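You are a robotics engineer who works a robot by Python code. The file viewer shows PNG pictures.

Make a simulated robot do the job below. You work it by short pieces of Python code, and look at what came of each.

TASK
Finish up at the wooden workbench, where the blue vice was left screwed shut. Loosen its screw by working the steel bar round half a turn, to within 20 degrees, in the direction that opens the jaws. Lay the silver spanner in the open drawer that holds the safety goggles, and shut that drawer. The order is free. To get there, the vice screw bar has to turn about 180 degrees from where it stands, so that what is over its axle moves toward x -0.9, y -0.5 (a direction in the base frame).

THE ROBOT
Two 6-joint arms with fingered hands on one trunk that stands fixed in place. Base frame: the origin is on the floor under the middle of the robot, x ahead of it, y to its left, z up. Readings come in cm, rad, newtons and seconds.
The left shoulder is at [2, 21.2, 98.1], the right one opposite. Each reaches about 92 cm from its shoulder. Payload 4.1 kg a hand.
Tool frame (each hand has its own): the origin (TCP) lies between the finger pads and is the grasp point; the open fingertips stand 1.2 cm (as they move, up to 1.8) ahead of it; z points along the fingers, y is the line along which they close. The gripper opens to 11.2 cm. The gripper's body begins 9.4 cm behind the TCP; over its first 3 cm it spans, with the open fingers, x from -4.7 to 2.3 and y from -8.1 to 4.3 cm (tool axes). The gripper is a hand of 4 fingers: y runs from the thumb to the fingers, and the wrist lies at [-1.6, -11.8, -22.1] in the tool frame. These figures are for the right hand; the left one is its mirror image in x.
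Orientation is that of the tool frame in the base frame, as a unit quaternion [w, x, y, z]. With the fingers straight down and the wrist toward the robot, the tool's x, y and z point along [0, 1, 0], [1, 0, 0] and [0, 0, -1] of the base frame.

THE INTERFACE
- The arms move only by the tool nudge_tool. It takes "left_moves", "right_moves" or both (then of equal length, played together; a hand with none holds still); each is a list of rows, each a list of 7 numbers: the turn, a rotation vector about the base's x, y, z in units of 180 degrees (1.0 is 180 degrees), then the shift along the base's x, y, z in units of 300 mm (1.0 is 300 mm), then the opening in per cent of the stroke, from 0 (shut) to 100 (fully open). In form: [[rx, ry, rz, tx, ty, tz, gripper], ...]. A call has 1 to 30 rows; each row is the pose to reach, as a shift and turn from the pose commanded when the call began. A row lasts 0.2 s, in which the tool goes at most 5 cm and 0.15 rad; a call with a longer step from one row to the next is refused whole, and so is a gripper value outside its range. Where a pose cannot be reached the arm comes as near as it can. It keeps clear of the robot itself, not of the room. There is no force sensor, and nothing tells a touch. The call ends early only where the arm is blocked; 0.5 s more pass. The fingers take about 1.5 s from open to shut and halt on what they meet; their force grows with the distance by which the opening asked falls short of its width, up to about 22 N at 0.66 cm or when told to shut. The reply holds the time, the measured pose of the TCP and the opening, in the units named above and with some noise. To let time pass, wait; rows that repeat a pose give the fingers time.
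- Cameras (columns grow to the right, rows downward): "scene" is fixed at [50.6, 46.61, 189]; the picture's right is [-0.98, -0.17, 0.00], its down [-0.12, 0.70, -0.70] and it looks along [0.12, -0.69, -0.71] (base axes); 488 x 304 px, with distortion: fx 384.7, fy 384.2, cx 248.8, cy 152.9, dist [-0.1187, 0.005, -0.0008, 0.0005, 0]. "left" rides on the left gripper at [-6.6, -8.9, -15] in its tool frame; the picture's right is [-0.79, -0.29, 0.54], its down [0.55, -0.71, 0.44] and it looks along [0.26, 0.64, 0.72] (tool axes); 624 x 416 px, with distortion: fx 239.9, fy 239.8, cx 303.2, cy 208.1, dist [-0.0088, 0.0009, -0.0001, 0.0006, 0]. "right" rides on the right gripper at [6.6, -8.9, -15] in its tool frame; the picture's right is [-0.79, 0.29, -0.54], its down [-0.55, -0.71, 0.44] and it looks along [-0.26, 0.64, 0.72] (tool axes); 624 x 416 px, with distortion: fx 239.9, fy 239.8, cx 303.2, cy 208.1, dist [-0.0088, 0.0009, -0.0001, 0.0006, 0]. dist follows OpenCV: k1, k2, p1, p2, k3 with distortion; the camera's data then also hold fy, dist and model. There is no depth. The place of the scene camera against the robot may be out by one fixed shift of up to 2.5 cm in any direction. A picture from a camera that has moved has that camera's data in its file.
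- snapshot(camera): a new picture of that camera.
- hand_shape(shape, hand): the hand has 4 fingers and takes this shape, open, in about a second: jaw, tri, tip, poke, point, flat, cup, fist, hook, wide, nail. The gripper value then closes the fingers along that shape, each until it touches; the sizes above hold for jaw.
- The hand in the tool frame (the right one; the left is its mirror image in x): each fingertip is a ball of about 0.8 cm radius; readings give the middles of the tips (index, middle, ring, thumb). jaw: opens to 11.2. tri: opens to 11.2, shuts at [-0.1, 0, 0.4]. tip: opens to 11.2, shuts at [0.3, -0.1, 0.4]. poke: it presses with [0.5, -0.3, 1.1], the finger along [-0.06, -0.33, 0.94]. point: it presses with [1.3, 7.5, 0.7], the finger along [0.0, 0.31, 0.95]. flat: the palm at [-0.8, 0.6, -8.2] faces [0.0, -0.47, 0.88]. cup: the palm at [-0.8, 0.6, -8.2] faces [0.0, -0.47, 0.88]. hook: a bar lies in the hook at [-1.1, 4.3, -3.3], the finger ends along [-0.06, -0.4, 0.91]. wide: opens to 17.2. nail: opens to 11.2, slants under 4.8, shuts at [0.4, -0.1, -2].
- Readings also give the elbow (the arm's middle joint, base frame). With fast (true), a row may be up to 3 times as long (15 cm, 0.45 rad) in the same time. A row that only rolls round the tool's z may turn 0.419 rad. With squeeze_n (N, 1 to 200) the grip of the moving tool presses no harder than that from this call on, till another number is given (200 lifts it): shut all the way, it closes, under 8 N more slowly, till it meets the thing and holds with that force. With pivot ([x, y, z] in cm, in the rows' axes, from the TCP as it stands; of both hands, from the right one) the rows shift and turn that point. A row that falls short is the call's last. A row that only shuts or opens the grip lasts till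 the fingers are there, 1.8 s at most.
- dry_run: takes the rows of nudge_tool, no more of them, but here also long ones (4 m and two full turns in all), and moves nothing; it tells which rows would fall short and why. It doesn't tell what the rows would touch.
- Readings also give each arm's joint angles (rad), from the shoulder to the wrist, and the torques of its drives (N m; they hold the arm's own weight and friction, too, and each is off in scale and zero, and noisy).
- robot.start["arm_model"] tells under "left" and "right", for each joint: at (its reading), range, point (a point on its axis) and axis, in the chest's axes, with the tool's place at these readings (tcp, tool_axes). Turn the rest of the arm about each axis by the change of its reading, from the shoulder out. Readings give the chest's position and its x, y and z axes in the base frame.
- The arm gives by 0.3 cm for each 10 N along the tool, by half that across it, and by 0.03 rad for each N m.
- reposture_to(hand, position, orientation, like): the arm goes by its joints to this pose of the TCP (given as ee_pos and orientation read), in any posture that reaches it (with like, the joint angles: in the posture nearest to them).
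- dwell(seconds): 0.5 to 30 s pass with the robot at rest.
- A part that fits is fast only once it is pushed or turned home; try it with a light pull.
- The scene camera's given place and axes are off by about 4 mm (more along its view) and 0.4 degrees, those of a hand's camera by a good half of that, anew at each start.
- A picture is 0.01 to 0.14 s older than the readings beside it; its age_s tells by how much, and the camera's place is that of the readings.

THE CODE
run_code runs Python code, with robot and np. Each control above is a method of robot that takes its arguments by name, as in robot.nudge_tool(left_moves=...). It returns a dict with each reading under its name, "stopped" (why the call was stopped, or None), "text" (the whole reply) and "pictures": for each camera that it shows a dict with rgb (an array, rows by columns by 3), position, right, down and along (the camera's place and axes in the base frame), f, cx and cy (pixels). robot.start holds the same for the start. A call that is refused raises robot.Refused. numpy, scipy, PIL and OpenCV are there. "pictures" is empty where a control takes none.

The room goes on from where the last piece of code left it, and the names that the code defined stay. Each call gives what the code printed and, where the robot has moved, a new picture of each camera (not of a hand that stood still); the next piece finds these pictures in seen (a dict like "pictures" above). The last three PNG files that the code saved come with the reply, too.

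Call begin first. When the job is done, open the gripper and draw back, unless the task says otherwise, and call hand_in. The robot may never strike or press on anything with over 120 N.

Request:
begin()

```text
The code runs in /workdir/runs/start0.
t: 0.0
left_ee_pos: [46.25, -2.11, 106.02]
left_orientation: [-0.001, 0.849, 0.528, 0.001]
left_finger_gap: 11.16
left_shape: jaw
left_fingertips: [[-1.2, 6.34, 0.44], [1.13, 6.35, 0.35], [3.44, 6.4, 0.1], [-0.02, -6.41, 0.14]]
left_joint angles: [-0.754, 0.342, 0.0, 1.89, -0.728, 0.62, 0.733]
left_joint torques: [-4.02, -10.82, 0.49, -7.45, -0.99, -0.71, 0.1]
left_elbow: [13.41, 22.52, 133.7]
right_ee_pos: [41.29, -46.92, 113.01]
right_orientation: [0.0, 0.849, 0.529, 0.0]
right_finger_gap: 11.16
right_shape: jaw
right_fingertips: [[1.27, 6.29, 0.46], [-1.14, 6.36, 0.4], [-3.42, 6.43, 0.0], [0.01, -6.38, 0.24]]
right_joint angles: [0.108, -0.096, 0.0, 1.752, -0.653, 0.867, 0.511]
right_joint torques: [-1.48, -8.27, 0.25, -6.65, -1.05, -0.73, 0.05]
right_elbow: [2.01, -34.12, 133.19]
chest position: [-0.0, 0.07, 98.1]
chest axes: [[1.0, 0.0, 0.0], [0.0, 1.0, 0.0], [0.0, 0.0, 1.0]]
at 0 s; pictures: scene, right, left
```

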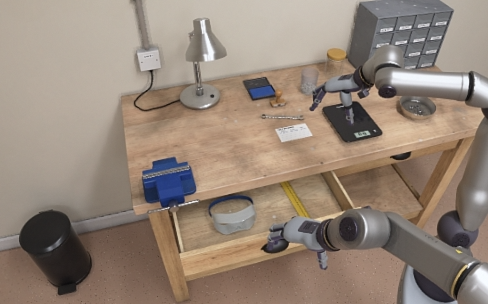

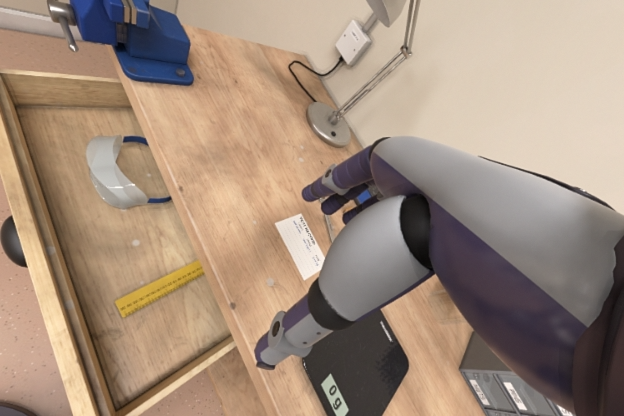

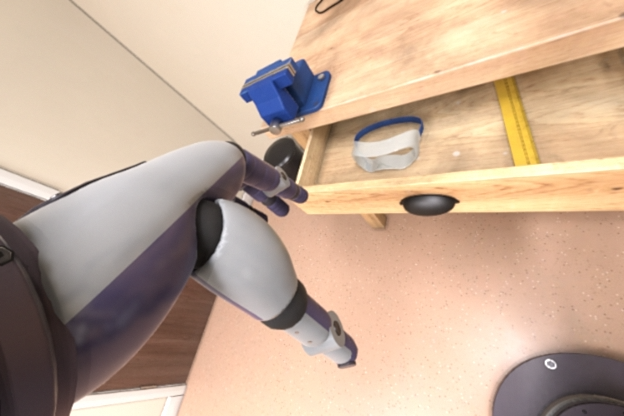

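```python
import cv2, json
from PIL import Image
st=robot.start
print(st.keys())
for k,p in st['pictures'].items():
    print(k,{kk:(vv if kk!='rgb' else vv.shape) for kk,vv in p.items()})
print(json.dumps(st['arm_model'],default=lambda o:o.tolist()))
def save(name,rgb,s=3,box=None):
    if box is not None:
        rgb=rgb[box[1]:box[3],box[0]:box[2]]
    im=cv2.resize(np.ascontiguousarray(rgb),None,fx=s,fy=s,interpolation=cv2.INTER_CUBIC)
    Image.fromarray(im).save(name)
save('a.png',st['pictures']['scene']['rgb'],3)
save('b.png',st['pictures']['right']['rgb'],2)
save('c.png',st['pictures']['left']['rgb'],2)
```

```text
dict_keys(['stopped', 'text', 't', 'left_ee_pos', 'left_orientation', 'left_finger_gap', 'left_shape', 'left_fingertips', 'left_joint angles', 'left_joint torques', 'left_elbow', 'right_ee_pos', 'right_orientation', 'right_finger_gap', 'right_shape', 'right_fingertips', 'right_joint angles', 'right_joint torques', 'right_elbow', 'chest position', 'chest axes', 'pictures', 'arm_model'])
scene {'position': array([ 50.6 ,  46.61, 189.  ]), 'right': array([-0.9849, -0.1731,  0.    ]), 'down': array([-0.1237,  0.704 , -0.6993]), 'along': array([ 0.121 , -0.6888, -0.7148]), 'f': 384.7, 'cx': 248.8, 'cy': 152.9, 'fy': 384.2, 'dist': array([-0.1187,  0.005 , -0.0008,  0.0005,  0.    ]), 'model': 'radial', 'age_s': 0.086, 'rgb': (304, 488, 3)}
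right {'position': array([ 36.17, -37.15, 127.87]), 'right': array([-0.094 , -0.8368,  0.5393]), 'down': array([-0.882 , -0.1813, -0.4351]), 'along': array([ 0.4619, -0.5166, -0.721 ]), 'f': 239.9, 'cx': 303.2, 'cy': 208.1, 'fy': 239.8, 'dist': array([-0.0088,  0.0009, -0.0001,  0.0006,  0.    ]), 'model': 'radial', 'age_s': 0.031, 'rgb': (416, 624, 3)}
left {'position': array([ 35.39,  -3.94, 121.24]), 'right': array([-0.6086, -0.5839, -0.5373]), 'down': array([-0.3923,  0.8099, -0.436 ]), 'along': array([ 0.6897, -0.0546, -0.722 ]), 'f': 239.9, 'cx': 303.2, 'cy': 208.1, 'fy': 239.8, 'dist': array([-0.0088,  0.0009, -0.0001,  0.0006,  0.    ]), 'model': 'radial', 'age_s': 0.027, 'rgb': (416, 624, 3)}
{"left": {"at": [-0.75328, 0.34174, 0.0, 1.88984, -0.72745, 0.61889, 0.73339], "range": [[-2.25147, 2.25147], [-1.46608, 2.05949], [0.0, 0.0], [0.03491, 2.56563], [-2.86234, 2.86234], [-2.00713, 2.00713], [-3.00197, 3.00197]], "point": [[2.0, 15.66, -15.14], [2.0, 21.19, 0.0], [4.73, 22.4, 10.76], [13.6, 22.59, 35.53], [20.4, 15.69, 35.23], [36.45, 4.67, 30.27], [40.23, 2.8, 24.68]], "axis": [[0.0, 0.3429, 0.9394], [0.684, 0.6852, -0.2501], [0.0, 0.0, 0.0], [0.684, 0.6852, -0.2501], [-0.5759, 0.7177, 0.3914], [0.8086, 0.4296, 0.4021], [-0.539, 0.2668, 0.799]], "slides": [false, false, false, false, false, false, false], "tcp": [46.3, -2.05, 8.13], "tool_axes": [[0.4427, 0.8967, -0.0007], [0.8967, -0.4427, -0.0006], [-0.0008, -0.0004, -1.0]]}, "right": {"at": [0.10786, -0.09599, 0.0, 1.75231, -0.65188, 0.86691, 0.51225], "range": [[-2.25147, 2.25147], [-1.46608, 2.05949], [0.0, 0.0], [0.03491, 2.56563], [-2.86234, 2.86234], [-2.00713, 2.00713], [-3.00197, 3.00197]], "point": [[2.0, -15.66, -15.14], [2.0, -21.19, 0.0], [0.94, -24.9, 10.48], [2.05, -34.02, 35.13], [11.26, -35.94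, 37.47], [29.96, -43.27, 37.08], [33.74, -45.14, 31.49]], "axis": [[0.0, 0.3429, -0.9394], [0.1077, 0.9339, 0.3409], [0.0, 0.0, 0.0], [0.1077, 0.9339, 0.3409], [0.9906, -0.0714, -0.1171], [0.034, 0.9549, -0.2949], [0.5399, -0.2659, -0.7987]], "slides": [false, false, false, false, false, false, false], "tcp": [41.29, -47.02, 14.94], "tool_axes": [[0.4419, 0.8971, 0.0], [0.8971, -0.4418, -0.0001], [0.0, 0.0, -1.0]]}}
at 0 s; pictures: a.png, b.png, c.png
```

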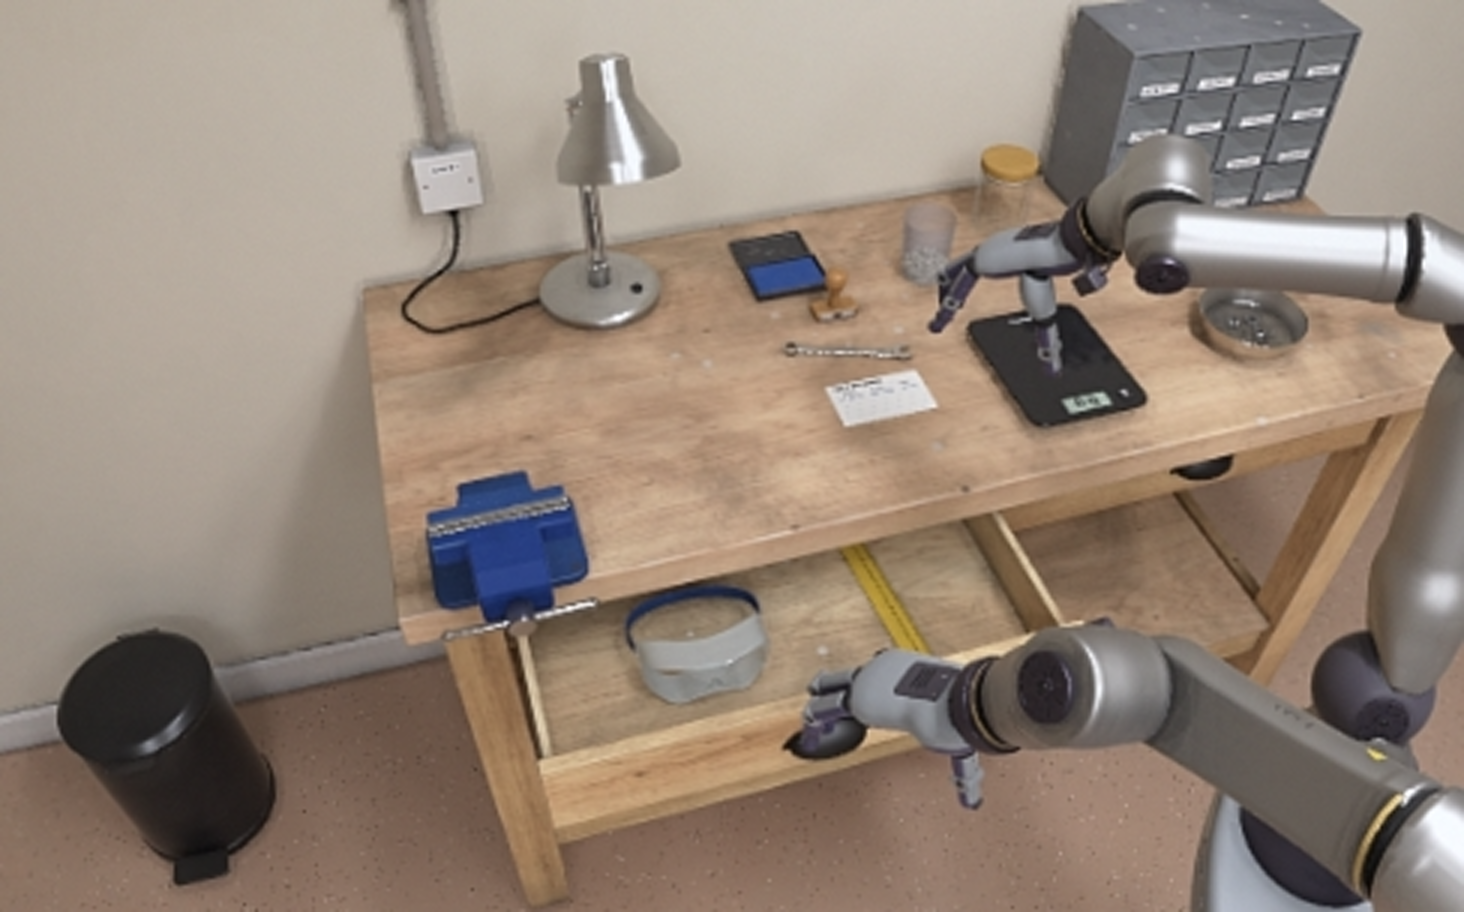

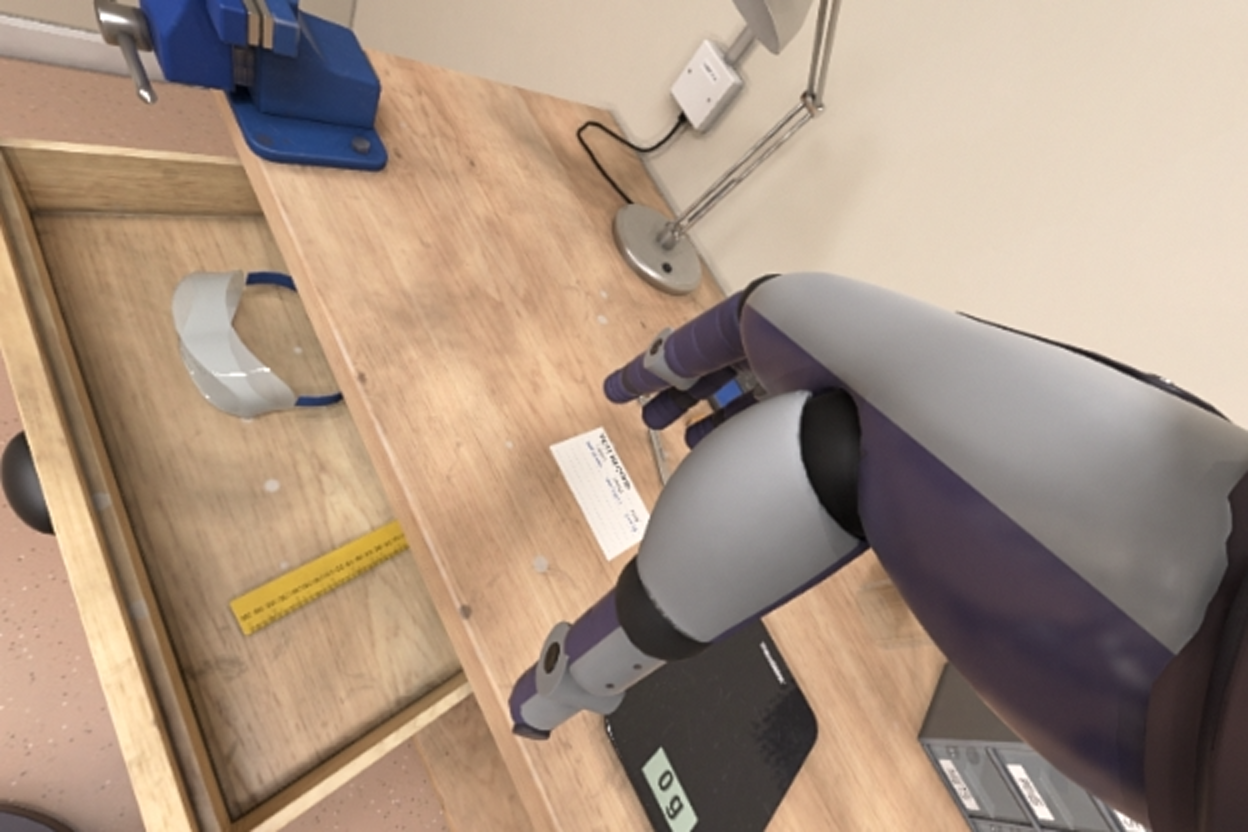

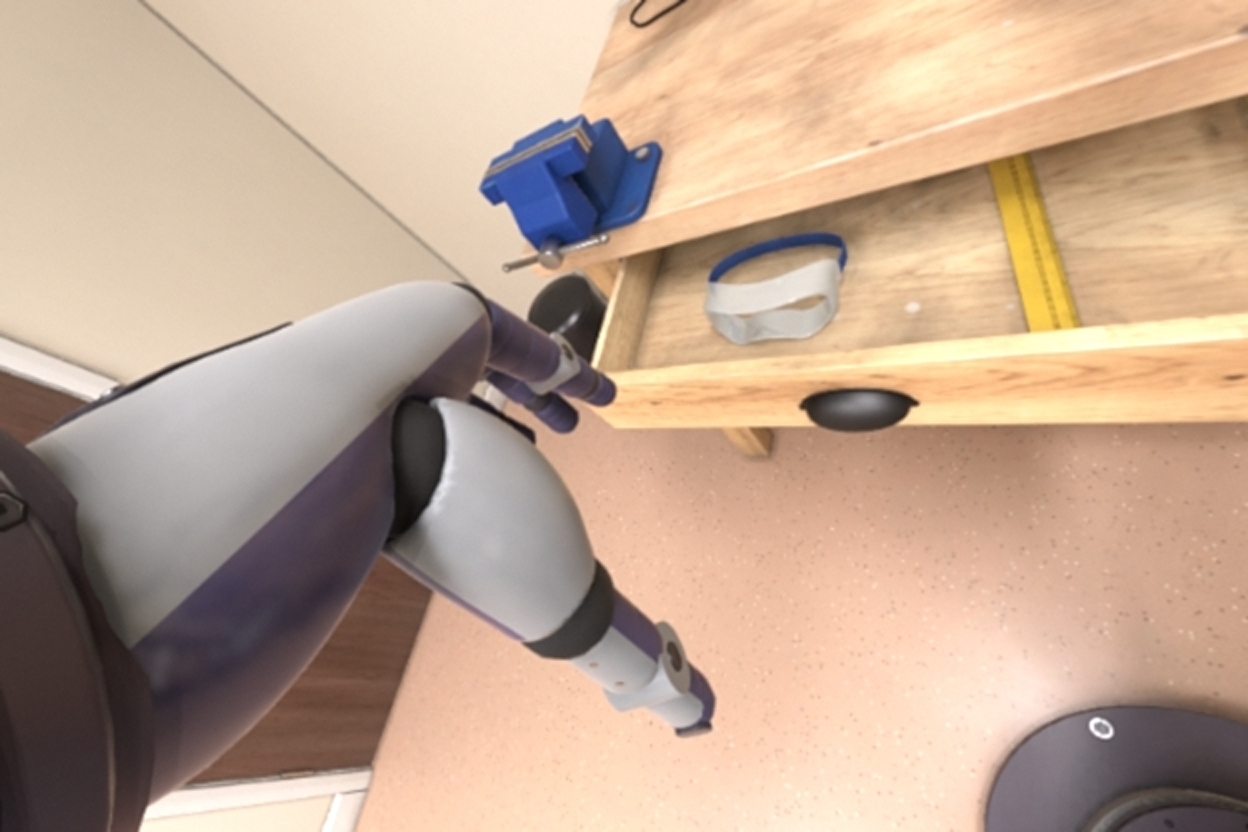

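```python
from scipy.spatial.transform import Rotation as R
np.set_printoptions(precision=2,suppress=True,linewidth=150)
def K(p): return np.array([[p['f'],0,p['cx']],[0,p.get('fy',p['f']),p['cy']],[0,0,1.]])
def CR(p): return np.array([p['right'],p['down'],p['along']],float)
def ray(p,u,v,s=1,box=(0,0)):
    u=(u+0.5)/s-0.5+box[0]; v=(v+0.5)/s-0.5+box[1]
    xy=cv2.undistortPoints(np.array([[[u,v]]],float),K(p),np.array(p['dist'],float)).ravel()
    d=CR(p).T@np.array([xy[0],xy[1],1.]); return np.array(p['position'],float),d/np.linalg.norm(d)
def proj(p,X):
    X=np.atleast_2d(np.array(X,float)); c=(X-np.array(p['position']))@CR(p).T
    uv,_=cv2.projectPoints(c,np.zeros(3),np.zeros(3),K(p),np.array(p['dist'],float)); return uv.reshape(-1,2)
def tri(*rays):
    A=np.zeros((3,3));b=np.zeros(3)
    for o,d in rays:
        M=np.eye(3)-np.outer(d,d);A+=M;b+=M@o
    X=np.linalg.solve(A,b)
    return X,np.array([np.linalg.norm(np.cross(X-o,d)) for o,d in rays])
def onz(r,z):
    o,d=r; return o+d*(z-o[2])/d[2]
S0,R0,L0=[st['pictures'][k] for k in('scene','right','left')]
s=lambda u,v:ray(S0,u,v,3); r_=lambda u,v:ray(R0,u,v,2); l_=lambda u,v:ray(L0,u,v,2)
print('bar R end',tri(s(595,603),r_(148,97),l_(606,239)),tri(r_(148,97),l_(606,239)))
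print('bar L end',tri(s(445,637),l_(505,268)))
print('hub',tri(s(522,622),l_(550,256),r_(118,25)))
print('bolt back',tri(r_(361,146),l_(642,153)))
print('bolt front',tri(r_(262,140),l_(635,207)))
print('spot edge',tri(r_(361,377),l_(875,144),s(795,526)),tri(r_(361,377),l_(875,144)))
print('spot edge2',tri(r_(465,610),l_(1243,30),s(966,488)))
print('drawer spot',tri(r_(272,486),l_(912,307),s(823,651)),tri(r_(272,486),l_(912,307)))
print('card',tri(r_(551,446),s(845,426)),tri(r_(609,560),s(937,404)),tri(r_(603,428),s(824,389)))
print('drawer corner',tri(l_(605,373),s(541,762)))
print('lamp btn',tri(r_(667,268),s(637,288)))
```

```text
bar R end (array([ 78.51, -22.12,  92.87]), array([0.53, 0.3 , 0.39])) (array([ 78.11, -21.93,  92.91]), array([0.19, 0.19]))
bar L end (array([ 92.92, -15.35,  92.61]), array([0.38, 0.38]))
hub (array([ 85.35, -18.36,  92.94]), array([0.47, 0.3 , 0.23]))
bolt back (array([ 86.64, -36.27,  90.28]), array([0.03, 0.03]))
bolt front (array([ 81.64, -28.64,  90.06]), array([0.27, 0.27]))
spot edge (array([ 60.15, -40.27,  88.3 ]), array([0.19, 0.36, 0.45])) (array([ 60.06, -40.11,  88.15]), array([0.17, 0.17]))
spot edge2 (array([ 41.18, -50.04,  88.14]), array([0.05, 0.26, 0.3 ]))
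drawer spot (array([ 55.41, -35.11,  72.23]), array([0.13, 0.11, 0.23])) (array([ 55.27, -35.03,  72.3 ]), array([0., 0.]))
card (array([ 56.53, -58.05,  88.57]), array([0.05, 0.05])) (array([ 45.32, -63.51,  89.09]), array([0.14, 0.14])) (array([ 60.06, -64.95,  88.15]), array([0.04, 0.04]))
drawer corner (array([ 84.07, -12.42,  75.81]), array([0.07, 0.07]))
lamp btn (array([ 88.09, -77.84,  90.94]), array([0.29, 0.29]))
at 0 s; pictures: none, as the robot has not moved
```

```python
ZB=88.3
for n,uv in dict(sp1=(785,350),sp2=(912,352),stamp=(835,312),pad=(790,280),cup=(925,275),jar=(1003,215),scale1=(970,325),scale2=(1075,305),scale3=(1040,428),scale4=(1145,400),lampbase=(600,295),corner=(400,620),cornerb=(363,288)).items():
    print(n,onz(s(*uv),ZB+0.3))
def q2R(q): return R.from_quat([q[1],q[2],q[3],q[0]])
def R2q(r):
    q=r.as_quat(); return [float(q[3]),float(q[0]),float(q[1]),float(q[2])]
last=st
cmd={h:[np.array(st[h+'_ee_pos'],float),q2R(st[h+'_orientation']),100.] for h in('left','right')}
def rows_for(h,wps,step=4.0,astep=0.12):
    p0,r0,g0=cmd[h]; rows=[]; p,r,g=p0,r0,g0; poses=[]
    for (p1,r1,g1) in wps:
        p1=p if p1 is None else np.array(p1,float); r1=r if r1 is None else r1; g1=g if g1 is None else g1
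        rv=(r1*r.inv()).as_rotvec()
        n=max(1,int(np.ceil(max(np.linalg.norm(p1-p)/step,np.linalg.norm(rv)/astep)-1e-9)))
        for i in range(1,n+1):
            t=i/n; poses.append((p+(p1-p)*t,R.from_rotvec(rv*t)*r,g+(g1-g)*t))
        p,r,g=p1,r1,g1
    return poses
def torows(h,poses):
    p0,r0,g0=cmd[h]
    return [[*map(float,(r*r0.inv()).as_rotvec()/np.pi),*map(float,(p-p0)/30),float(g)] for p,r,g in poses]
def report(h,o):
    p=np.array(o[h+'_ee_pos']); r=q2R(o[h+'_orientation'])
    print(h,'t',o['t'],'pos',p,'err',p-cmd[h][0],'aerr',np.degrees((r*cmd[h][1].inv()).as_rotvec()),'gap',o[h+'_finger_gap'],'stopped',o['stopped'])
    print('   q',o[h+'_joint angles'],'tau',o[h+'_joint torques'],'elbow',o[h+'_elbow'])
def move(h,wps,step=4.0,astep=0.12,quiet=False,**kw):
    global last
    poses=rows_for(h,wps,step,astep)
    for i in range(0,len(poses),30):
        ch=poses[i:i+30]
        o=robot.nudge_tool(**{h+'_moves':torows(h,ch)},**kw); last=o
        cmd[h]=list(ch[-1])
        if o['stopped']:
            report(h,o); print(o['text'])
            cmd[h]=[np.array(o[h+'_ee_pos'],float),q2R(o[h+'_orientation']),ch[-1][2]]
            return o
    if not quiet: report(h,o)
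    return o
def dry(h,wps):
    poses=rows_for(h,wps,400,10)
    o=robot.dry_run(**{h+'_moves':torows(h,poses)}); print(o['text']); return o
def frame(z,y):
    z=np.array(z,float);z/=np.linalg.norm(z);y=np.array(y,float);y=y-z*(y@z);y/=np.linalg.norm(y)
    return R.from_matrix(np.array([np.cross(y,z),y,z]).T)
AM=st['arm_model']
def fk(h,q,full=False):
    m=AM[h]; Rm=np.eye(3); t=np.zeros(3); pts=[]
    for i in range(7):
        a=np.array(m['axis'][i]); pt=np.array(m['point'][i])
        pts.append(Rm@pt+t+np.array([0,0,98.1]))
        if np.linalg.norm(a)<.5: continue
        Ri=R.from_rotvec(a/np.linalg.norm(a)*(q[i]-m['at'][i])).as_matrix()
        t=Rm@(pt-Ri@pt)+t; Rm=Rm@Ri
    P=Rm@np.array(m['tcp'])+t+np.array([0,0,98.1]); Ro=R.from_matrix(Rm@np.array(m['tool_axes']).T)
    return (P,Ro,np.array(pts)) if full else (P,Ro)
from scipy.optimize import least_squares
def ik(h,p,r,q0=None):
    m=AM[h]; idx=[0,1,3,4,5,6]; rg=np.array(m['range'])[idx]
    q0=np.array(last[h+'_joint angles'] if q0 is None else q0,float)
    def f(x):
        q=np.zeros(7);q[idx]=x;P,Ro=fk(h,q); return np.r_[P-p,20*(Ro*r.inv()).as_rotvec()]
    sol=least_squares(f,np.clip(q0[idx],rg[:,0]+1e-3,rg[:,1]-1e-3),bounds=(rg[:,0],rg[:,1]))
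    q=np.zeros(7);q[idx]=sol.x; return q,np.linalg.norm(sol.fun)
for h in('left','right'): print(fk(h,st[h+'_joint angles'],True))
save('a.png',S0['rgb'],8,(240,70,340,150))
save('b.png',np.rot90(R0['rgb'][190:300,260:350],1),8)
```

```text
sp1 [ 66.19 -71.34  88.6 ]
sp2 [ 49.32 -73.94  88.6 ]
stamp [ 60.55 -80.68  88.6 ]
pad [ 67.83 -86.92  88.6 ]
cup [ 48.69 -91.61  88.6 ]
jar [  37.64 -109.58   88.6 ]
scale1 [ 41.79 -81.16  88.6 ]
scale2 [ 27.12 -88.47  88.6 ]
scale3 [ 32.25 -62.02  88.6 ]
scale4 [ 18.52 -69.79  88.6 ]
lampbase [ 93.92 -78.81  88.6 ]
corner [100.49 -19.62  88.6 ]
cornerb [128.63 -74.85  88.6 ]
(array([ 46.28,  -2.05, 106.22]), Rotation.from_matrix(array([[ 0.44,  0.9 , -0.  ],
                            [ 0.9 , -0.44,  0.  ],
                            [ 0.  , -0.  , -1.  ]])), array([[  2.  ,  15.66,  82.96],
       [  2.  ,  21.19,  98.1 ],
       [  4.73,  22.4 , 108.86],
       [ 13.6 ,  22.58, 133.63],
       [ 20.39,  15.67, 133.33],
       [ 36.43,   4.64, 128.37],
       [ 40.21,   2.77, 122.77]]))
(array([ 41.29, -47.06, 113.06]), Rotation.from_matrix(array([[ 0.44,  0.9 , -0.  ],
                            [ 0.9 , -0.44, -0.  ],
                            [-0.  ,  0.  , -1.  ]])), array([[  2.  , -15.66,  82.96],
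       [  2.  , -21.19,  98.1 ],
       [  0.94, -24.9 , 108.58],
       [  2.05, -34.02, 133.23],
       [ 11.26, -35.94, 135.57],
       [ 29.96, -43.27, 135.19],
       [ 33.74, -45.15, 129.61]]))
at 0 s; pictures: a.png, b.png
```

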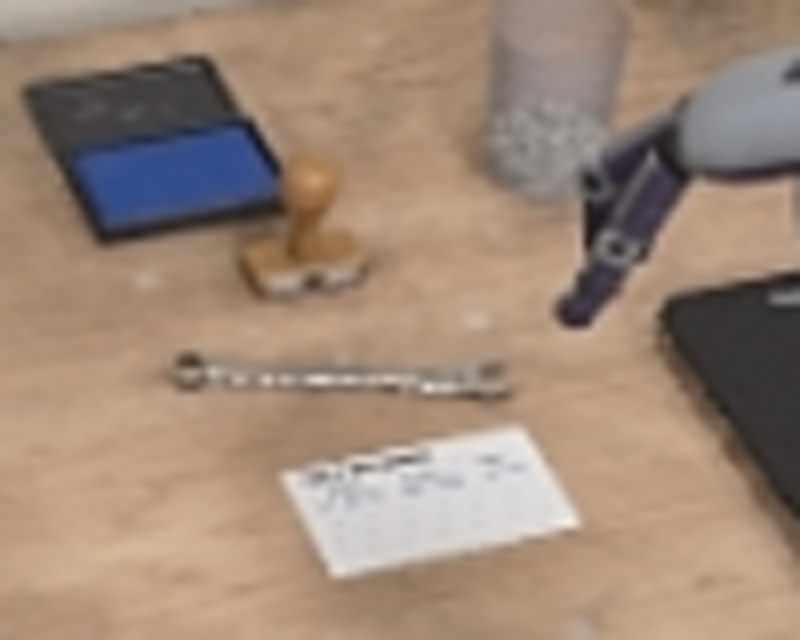

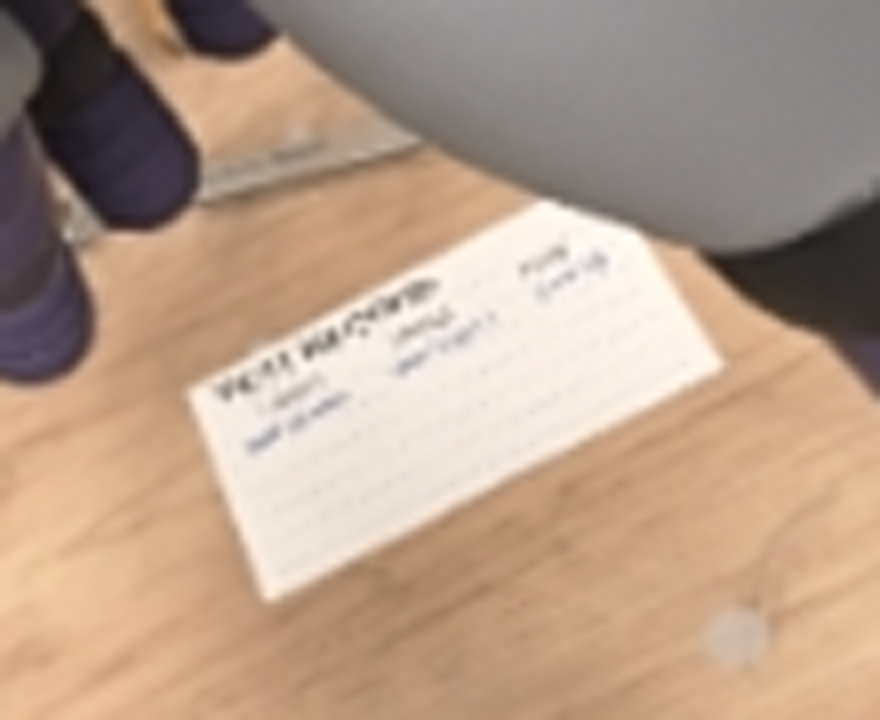

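```python
ys=np.array([0.152,-0.988,0]); xs=np.array([0.988,0.152,0])
for tilt in (0,5,10,15,20):
    t=np.radians(tilt); rr=frame(np.array([0,0,-1])*np.cos(t)+xs*np.sin(t),ys)
    for z in(86.8,90,100,108):
        print(tilt,z,*ik('right',np.array([57.7,-72.6,z]),rr))
o=robot.hand_shape(shape='nail',hand='right'); last=o; print(o['text'])
for g in (60,40,25,15,0):
    o=move('right',[(None,None,g)],quiet=True); print(g,o['right_finger_gap'],o['right_fingertips'])
o=move('right',[(None,None,25)],quiet=True)
```

```text
0 86.8 [ 0.51  1.04  0.    0.53 -0.9   1.06  1.14] 9.274038763035459e-11
0 90 [ 0.49  1.06  0.    0.4  -0.86  1.14  1.05] 0.2917767639193739
0 100 [ 0.44  0.93  0.    0.4  -0.87  1.2   1.  ] 2.0166046388517183
0 108 [ 0.4   0.83  0.    0.4  -0.9   1.22  0.97] 3.9502958560152233
5 86.8 [ 0.54  0.91  0.    0.83 -0.95  0.87  1.32] 4.265374860476461e-14
5 90 [ 0.52  0.91  0.    0.72 -0.89  0.96  1.22] 4.635496496561339e-14
5 100 [ 0.46  0.92  0.    0.39 -0.81  1.17  1.01] 1.233642304449384
5 108 [ 0.41  0.82  0.    0.39 -0.83  1.2   0.99] 3.187990950211144
10 86.8 [ 0.56  0.84  0.    1.   -1.    0.73  1.45] 2.087129372968489e-12
10 90 [ 0.54  0.82  0.    0.92 -0.93  0.8   1.35] 3.247506340738502e-14
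10 100 [ 0.47  0.91  0.    0.38 -0.74  1.15  1.01] 0.44289002903691
10 108 [ 0.43  0.81  0.    0.38 -0.77  1.17  1.  ] 2.4112967602694466
15 86.8 [ 0.59  0.78  0.    1.13 -1.07  0.6   1.58] 1.0457099443578235e-13
15 90 [ 0.57  0.76  0.    1.07 -0.97  0.66  1.47] 6.831385652419446e-12
15 100 [ 0.5   0.78  0.    0.64 -0.74  0.98  1.13] 1.8634190185078957e-11
15 108 [ 0.45  0.8   0.    0.37 -0.7   1.15  1.  ] 1.6235392732592884
20 86.8 [ 0.63  0.74  0.    1.25 -1.18  0.47  1.74] 8.133170979316527e-14
20 90 [ 0.6   0.71  0.    1.19 -1.05  0.53  1.6 ] 3.176910535669031e-14
20 100 [ 0.52  0.69  0.    0.86 -0.75  0.81  1.24] 1.1747377333173148e-13
20 108 [ 0.47  0.79  0.    0.36 -0.63  1.12  1.01] 0.828089112229375
t: 0.9
left_ee_pos: [46.25, -2.11, 106.02]
left_orientation: [-0.001, 0.849, 0.528, 0.001]
left_finger_gap: 11.16
left_shape: jaw
left_fingertips: [[-1.2, 6.34, 0.44], [1.13, 6.35, 0.35], [3.44, 6.4, 0.1], [-0.02, -6.41, 0.14]]
left_joint angles: [-0.754, 0.342, 0.0, 1.89, -0.728, 0.62, 0.733]
left_joint torques: [-4.05, -10.91, 0.49, -7.34, -1.01, -0.72, 0.09]
left_elbow: [13.41, 22.52, 133.7]
right_ee_pos: [41.29, -46.91, 113.01]
right_orientation: [0.0, 0.849, 0.529, 0.0]
right_finger_gap: 11.18
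right_shape: nail
right_fingertips: [[1.27, 6.29, 0.46], [-1.07, -1.53, -3.34], [-2.68, -1.87, -3.74], [0.01, -6.38, 0.24]]
right_joint angles: [0.108, -0.096, 0.0, 1.752, -0.653, 0.867, 0.513]
right_joint torques: [-1.55, -8.25, 0.17, -6.66, -1.0, -0.66, 0.03]
right_elbow: [2.2, -33.78, 133.47]
chest position: [-0.0, 0.07, 98.1]
chest axes: [[1.0, 0.0, 0.0], [0.0, 1.0, 0.0], [0.0, 0.0, 1.0]]
60 6.98 [[0.91, 3.45, 0.11], [-1.15, -1.74, -3.77], [-2.71, -2.17, -4.7], [-0.06, -3.72, 0.16]]
40 4.46 [[0.9, 2.85, -2.04], [-1.1, -1.49, -3.6], [-2.72, -2.08, -4.61], [0.13, -3.11, -1.71]]
25 2.81 [[0.9, 1.92, -1.92], [-1.1, -1.57, -3.62], [-2.72, -2.08, -4.61], [0.04, -2.28, -1.99]]
15 1.64 [[0.78, 1.52, -1.97], [-1.06, -1.65, -3.46], [-2.74, -2.18, -4.47], [0.11, -1.72, -2.09]]
0 0.0 [[0.73, 0.4, -1.93], [-1.18, -1.54, -3.58], [-2.75, -2.08, -4.5], [0.14, -0.78, -2.0]]
at 8 s; pictures: scene, right
```

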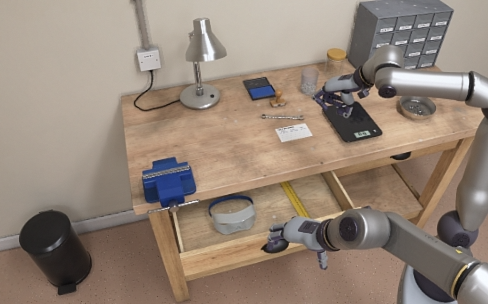

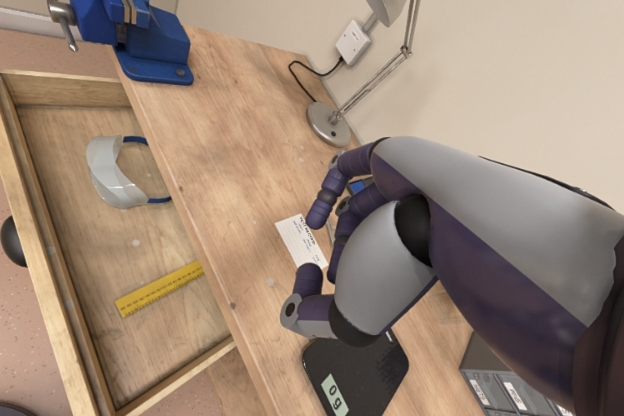

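```python
def tiltR(tilt,ys=ys):
    ys=np.array(ys,float); xs=np.cross(ys,[0,0,-1.]); t=np.radians(tilt); return frame(np.array([0,0,-1])*np.cos(t)+xs*np.sin(t),ys)
wp=[([50,-60,105],tiltR(5),25)]
dry('right',wp)
o=move('right',wp)
A1=robot.snapshot(camera='right')['pictures']['right']
save('a.png',A1['rgb'],2)
```

```text
every row is in reach
right fingertips at the last pose, as now bent (base frame): [[51.0, -62.1, 107.0], [48.4, -58.7, 108.4], [46.6, -58.5, 109.2], [49.6, -57.9, 107.1]]
right t 10.2 pos [ 49.93 -60.04 104.99] err [-0.07 -0.04 -0.01] aerr [ 0.1  -0.17 -0.24] gap 2.73 stopped None
   q [0.29, 0.351, 0.0, 1.431, -1.019, 1.054, 1.525] tau [-4.47, -17.18, 0.23, -6.22, -1.38, -0.2, 0.08] elbow [17.67, -37.01, 128.04]
at 10 s; pictures: scene, right, a.png
```

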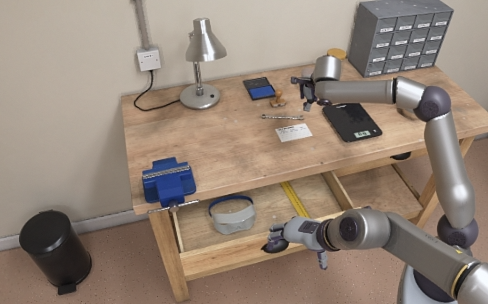

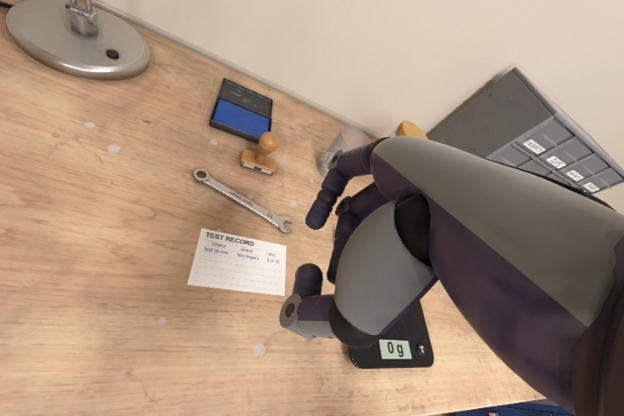

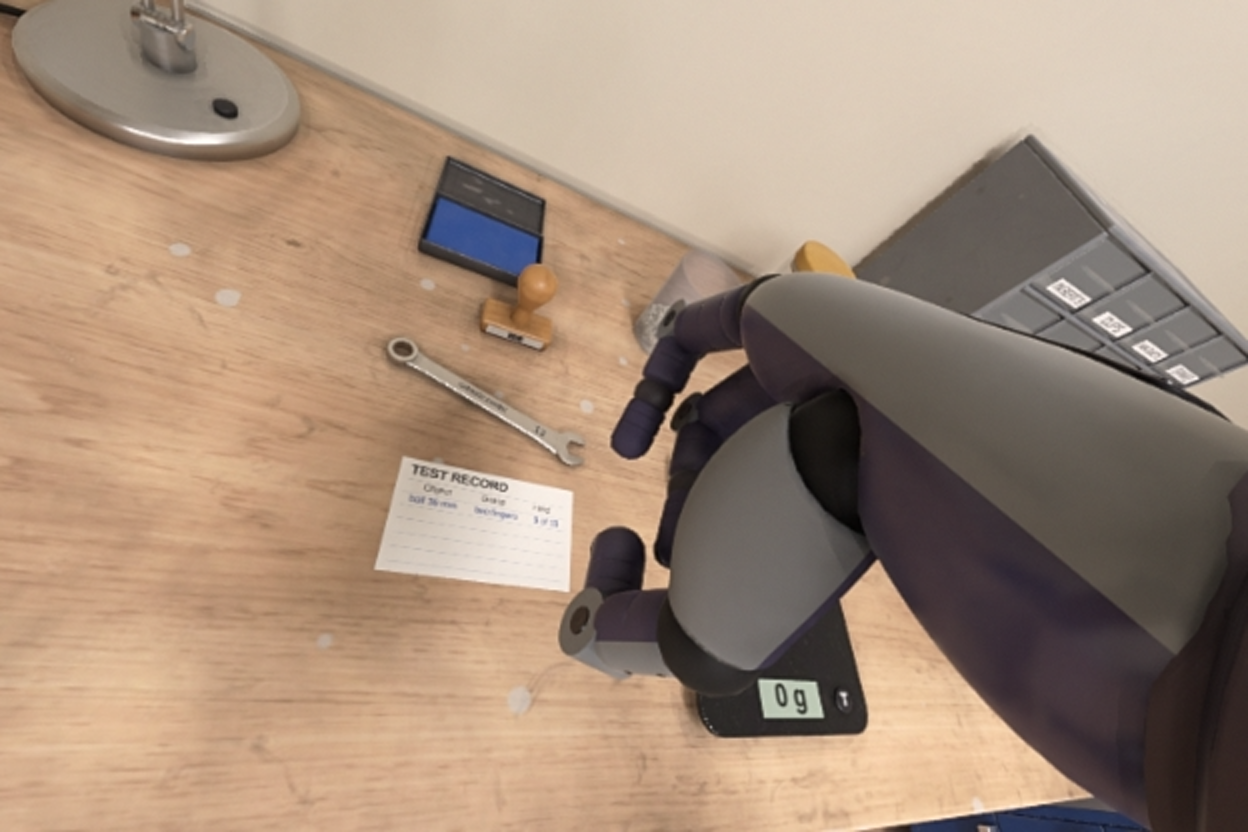

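```python
a1=lambda u,v:ray(A1,u,v,2)
print('spot',tri(a1(519,700),r_(541,565)))
print('card',tri(a1(375,570),r_(551,446)),tri(a1(569,591),r_(609,560)),tri(a1(403,457),r_(603,428)))
print('spots',tri(a1(228,298),r_(602,320)),tri(a1(180,249),r_(604,295)),tri(a1(324,640),r_(509,443)))
print('stamp top',tri(a1(538,283),s(836,279)))
print('ring',onz(a1(402,350),88.8),'open',onz(a1(570,449),88.8))
o=move('right',[([55,-68,97],tiltR(7),25)])
A2=robot.snapshot(camera='right')['pictures']['right']
save('a.png',A2['rgb'],2)
```

```text
spot (array([ 44.76, -56.74,  88.16]), array([0.05, 0.05]))
card (array([ 56.39, -57.95,  88.73]), array([0.03, 0.03])) (array([ 45.31, -63.91,  88.5 ]), array([0.1, 0.1])) (array([ 60.01, -64.88,  88.18]), array([0., 0.]))
spots (array([ 76.21, -66.69,  87.91]), array([0.06, 0.06])) (array([ 81.2 , -67.69,  87.59]), array([0., 0.])) (array([ 56.09, -53.69,  88.37]), array([0.13, 0.13]))
stamp top (array([ 60.64, -78.9 ,  95.75]), array([0.14, 0.14]))
ring [ 65.64 -71.37  88.8 ] open [ 50.86 -73.56  88.8 ]
right t 11.5 pos [ 54.92 -68.2   96.95] err [-0.08 -0.2  -0.05] aerr [ 0.14  0.34 -0.11] gap 2.73 stopped None
   q [0.45, 0.627, 0.0, 1.121, -0.972, 0.918, 1.401] tau [-5.27, -21.91, 0.23, -6.38, -1.29, -0.31, 0.09] elbow [24.01, -40.85, 120.69]
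at 11 s; pictures: scene, right, a.png
```

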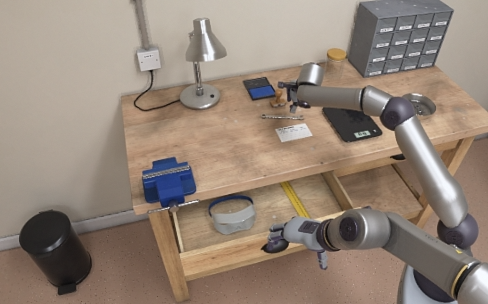

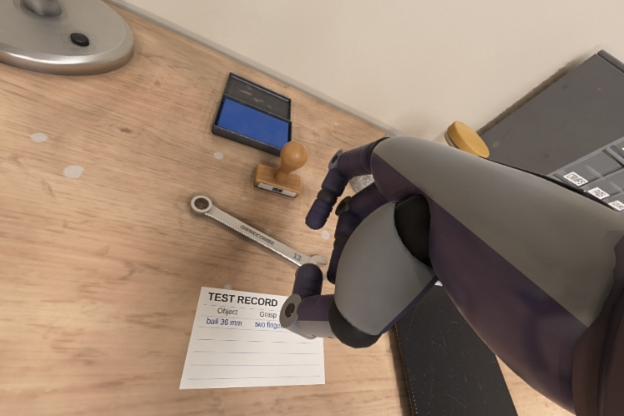

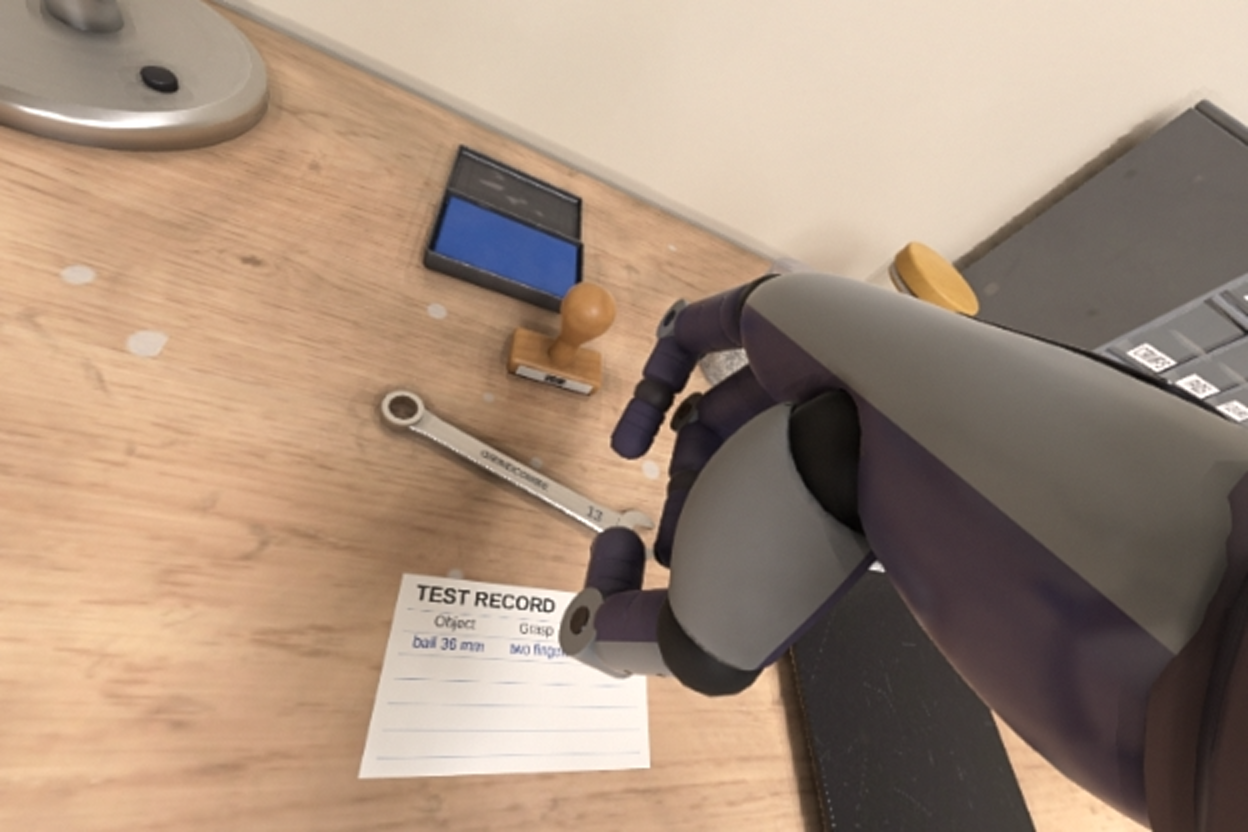

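```python
a2=lambda u,v:ray(A2,u,v,2)
print('card',tri(a1(375,570),a2(359,777),r_(551,446)),tri(a1(569,591),a2(650,767),r_(609,560)),tri(a1(403,457),a2(403,574),r_(603,428)))
print('card',tri(a1(375,570),a2(359,777)),tri(a1(569,591),a2(650,767)),tri(a1(403,457),a2(403,574)))
print('spots',tri(a1(228,298),a2(147,344)),tri(a1(180,249),a2(78,274)),tri(a1(427,284),a2(436,311)),tri(a1(587,407),a2(651,469)))
print('ring',tri(a1(402,350),a2(402,408)))
print('13',tri(a1(539,430),a2(594,514)))
print('stamp top',tri(a1(538,283),a2(587,309)))
print('stamp base',onz(a2(510,372),88.6),onz(a2(592,395),88.6))
def ortho(p,z,x0,x1,y0,y1,res=20):
    X,Y=np.meshgrid(np.arange(x0,x1,1/res),np.arange(y1,y0,-1/res))
    uv=proj(p,np.c_[X.ravel(),Y.ravel(),np.full(X.size,z)]).astype(np.float32).reshape(*X.shape,2)
    im=cv2.remap(np.ascontiguousarray(p['rgb']),uv[...,0],uv[...,1],cv2.INTER_CUBIC)
    for x in range(int(np.ceil(x0)),int(x1)+1):
        if x%2==0: cv2.line(im,(int((x-x0)*res),0),(int((x-x0)*res),8),(255,0,0),1); cv2.putText(im,str(x),(int((x-x0)*res)-8,22),0,0.4,(255,0,0),1)
    for y in range(int(np.ceil(y0)),int(y1)+1):
        if y%2==0: cv2.line(im,(0,int((y1-y)*res)),(8,int((y1-y)*res)),(255,0,0),1); cv2.putText(im,str(y),(10,int((y1-y)*res)+4),0,0.4,(255,0,0),1)
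    return im
Image.fromarray(np.vstack([ortho(A1,88.7,46,70,-78,-67,40),ortho(A2,88.7,46,70,-78,-67,40)])).save('a.png')
```

```text
card (array([ 56.51, -58.07,  88.42]), array([0.12, 0.08, 0.04])) (array([ 45.33, -63.98,  88.36]), array([0.12, 0.04, 0.09])) (array([ 60.06, -64.87,  88.13]), array([0.05, 0.1 , 0.05]))
card (array([ 56.49, -58.12,  87.95]), array([0.07, 0.07])) (array([ 45.22, -64.08,  88.17]), array([0.07, 0.07])) (array([ 60.07, -64.84,  88.19]), array([0.08, 0.08]))
spots (array([ 75.66, -66.35,  88.74]), array([0.04, 0.04])) (array([ 80.13, -67.02,  88.93]), array([0.03, 0.03])) (array([ 69.07, -78.59,  88.23]), array([0.06, 0.06])) (array([ 51.62, -79.41,  87.5 ]), array([0.02, 0.02]))
ring (array([ 65.7 , -71.34,  88.8 ]), array([0.06, 0.06]))
13 (array([ 53.81, -73.02,  88.96]), array([0.05, 0.05]))
stamp top (array([ 61.45, -82.03,  93.12]), array([0.06, 0.06]))
stamp base [ 62.97 -77.9   88.6 ] [ 57.92 -80.56  88.6 ]
at 11 s; pictures: a.png
```

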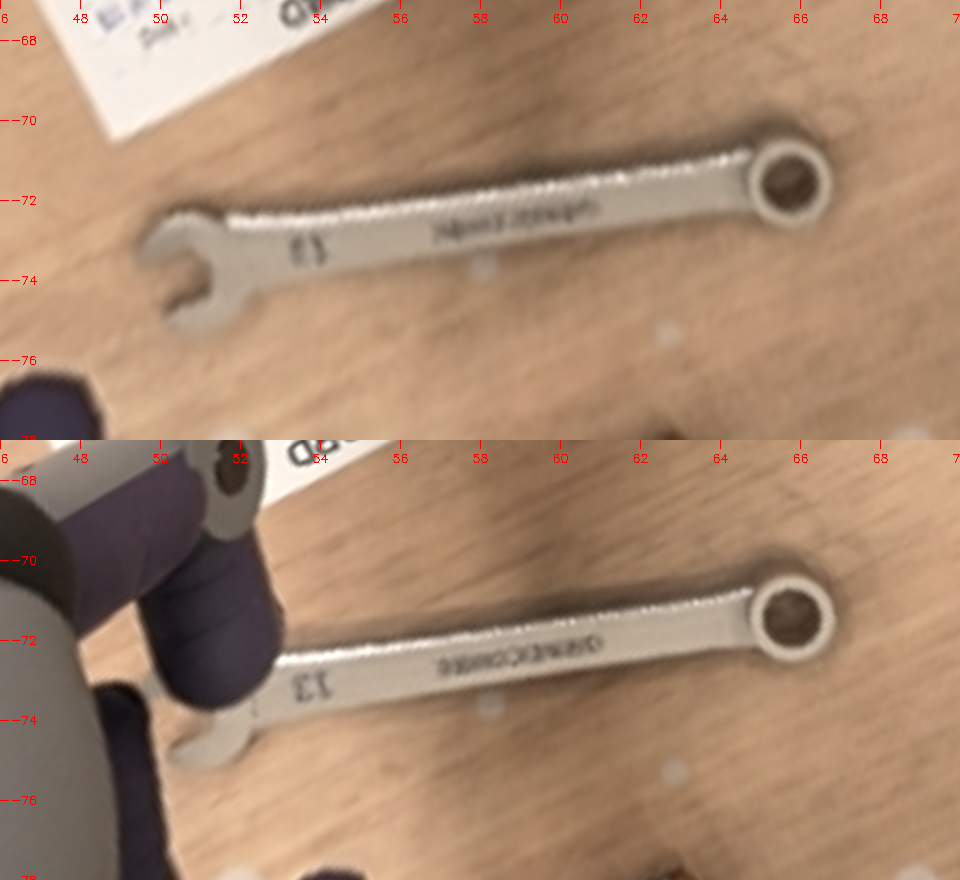

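```python
def totool(o,h,X): return q2R(o[h+'_orientation']).inv().apply(np.array(X)-np.array(o[h+'_ee_pos']))
oo,dd=a2(675,318); ot=totool(last,'right',oo); dt=q2R(last['right_orientation']).inv().apply(dd)
print('PIP',ot+dt*(2.0-ot[0])/dt[0])
ys=np.array([0.13,-0.9915,0]); RG=tiltR(4,ys)
mid=np.array([0.45,-0.15,-1.95])
G=np.array([57.7,-72.5,88.2+0.8])
def tcp_for(X,r,m=mid): return np.array(X,float)-r.apply(m)
print(tcp_for(G,RG))
wp=[(tcp_for(G+[0,0,3],RG),RG,25)]
dry('right',wp)
o=move('right',wp,step=2)
A3=robot.snapshot(camera='right')['pictures']['right']
save('a.png',A3['rgb'],4,(180,120,420,360))
save('b.png',robot.snapshot(camera='scene')['pictures']['scene']['rgb'],8,(240,60,340,150))
print(o['right_fingertips'])
```

```text
PIP [ 2.    6.87 -4.35]
[ 57.41 -72.69  87.02]
every row is in reach
right fingertips at the last pose, as now bent (base frame): [[58.4, -74.8, 92.0], [55.9, -71.4, 93.4], [54.2, -71.1, 94.3], [57.1, -70.5, 92.0]]
right t 13.1 pos [ 57.33 -72.85  90.04] err [-0.08 -0.16  0.02] aerr [-0.02 -0.14 -0.13] gap 2.73 stopped None
   q [0.513, 0.934, 0.0, 0.665, -0.89, 1.004, 1.216] tau [-5.76, -24.47, 0.28, -6.41, -1.32, -0.42, 0.06] elbow [30.07, -42.51, 110.85]
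[[0.9, 2.08, -1.91], [-1.13, -1.55, -3.53], [-2.75, -2.08, -4.5], [0.16, -2.19, -2.02]]
at 13 s; pictures: scene, right, a.png, b.png
```

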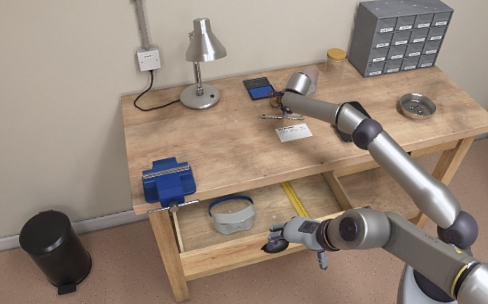

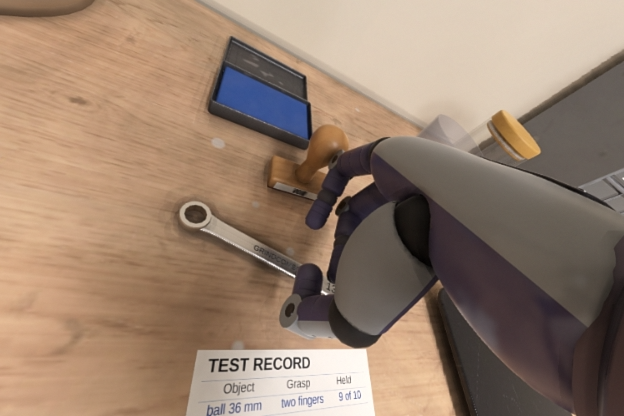

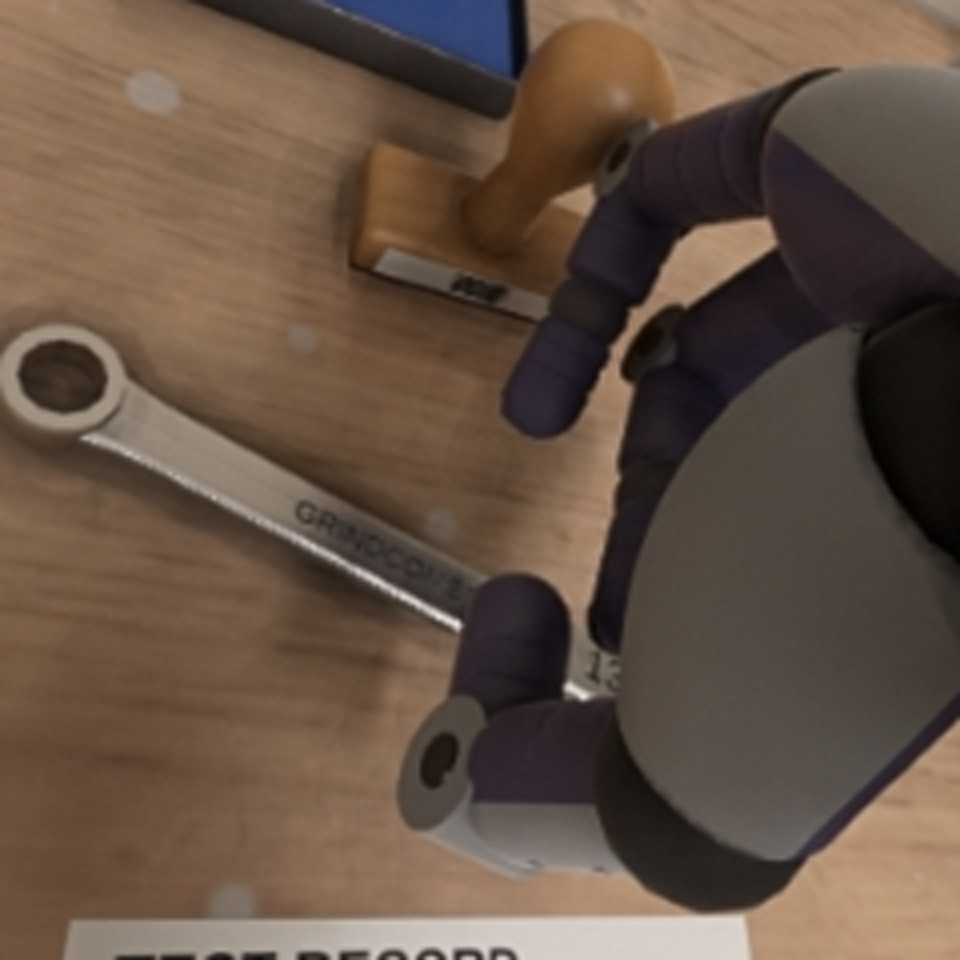

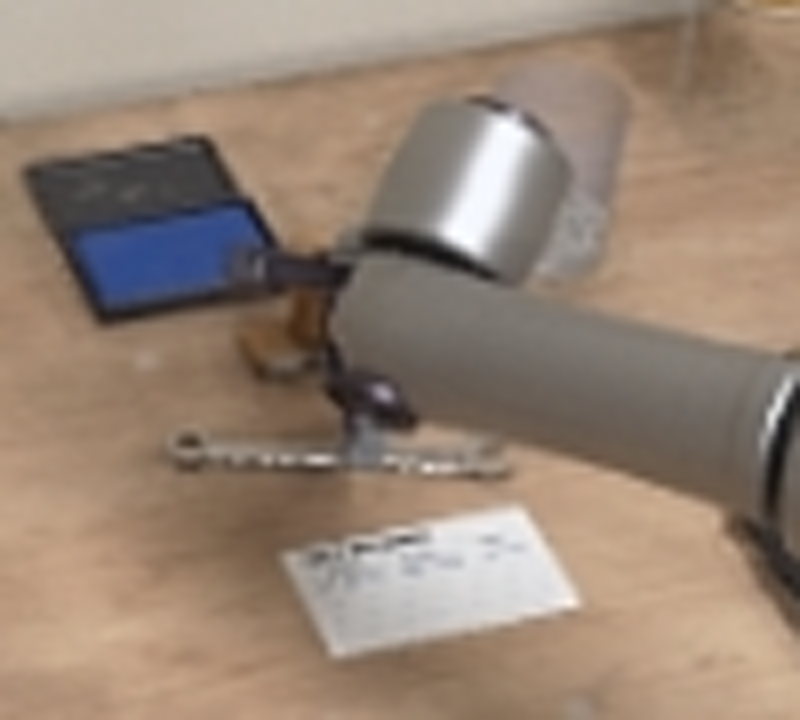

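```python
a3=lambda u,v:ray(A3,u,v,4,(180,120))
kn,res=tri(a1(538,283),a2(587,309),a3(597,98)); print('knob',kn,res, 'with scene',tri(a1(538,283),a2(587,309),a3(597,98),s(836,279)))
print('base corner',onz(a2(508,374),88.3),onz(a3(350,266),88.3),onz(a1(481,331),88.3))
print('ring',tri(a1(402,350),a2(402,408),a3(62,376)))
print('spot',tri(a1(427,284),a2(436,311),a3(153,92)))
print('spot',tri(a1(465,346),a2(488,397),a3(303,336)))
print('spot',tri(a2(537,464),a3(441,525)))
print('knob in tool',totool(last,'right',kn), 'radius', 82/4/240*np.linalg.norm(kn-A3['position']))
print('tips proj',(proj(A3,np.array(last['right_ee_pos'])+q2R(last['right_orientation']).apply(last['right_fingertips']))-[180,120]+.5)*4)
oo,dd=a3(622,157); ot=totool(last,'right',oo); dt=q2R(last['right_orientation']).inv().apply(dd)
for x in(2,2.3,2.6):print('PIP',ot+dt*(x-ot[0])/dt[0])
Image.fromarray(np.vstack([ortho(A3,88.7,46,70,-78,-67,40),ortho(A2,88.7,46,70,-78,-67,40)])).save('a.png')
```

```text
knob [ 61.11 -80.45  94.41] [0.12 0.14 0.13] with scene (array([ 61.  , -80.37,  94.49]), array([0.13, 0.24, 0.1 , 0.31]))
base corner [ 63.03 -77.91  88.3 ] [ 63.03 -77.92  88.3 ] [ 62.94 -78.13  88.3 ]
ring (array([ 65.56, -71.1 ,  89.18]), array([0.07, 0.07, 0.03]))
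spot (array([ 69.05, -78.57,  88.23]), array([0.06, 0.07, 0.05]))
spot (array([ 62.81, -75.33,  88.69]), array([0.12, 0.06, 0.08]))
spot (array([ 58.15, -73.71,  88.42]), array([0.02, 0.02]))
knob in tool [ 3.09  8.02 -4.15] radius 1.75229326192298
tips proj [[542.77 408.81]
 [643.85 610.22]
 [759.7  677.31]
 [515.14 629.2 ]]
PIP [ 2.    6.95 -4.05]
PIP [ 2.3   5.96 -4.72]
PIP [ 2.6   4.98 -5.39]
at 13 s; pictures: a.png
```

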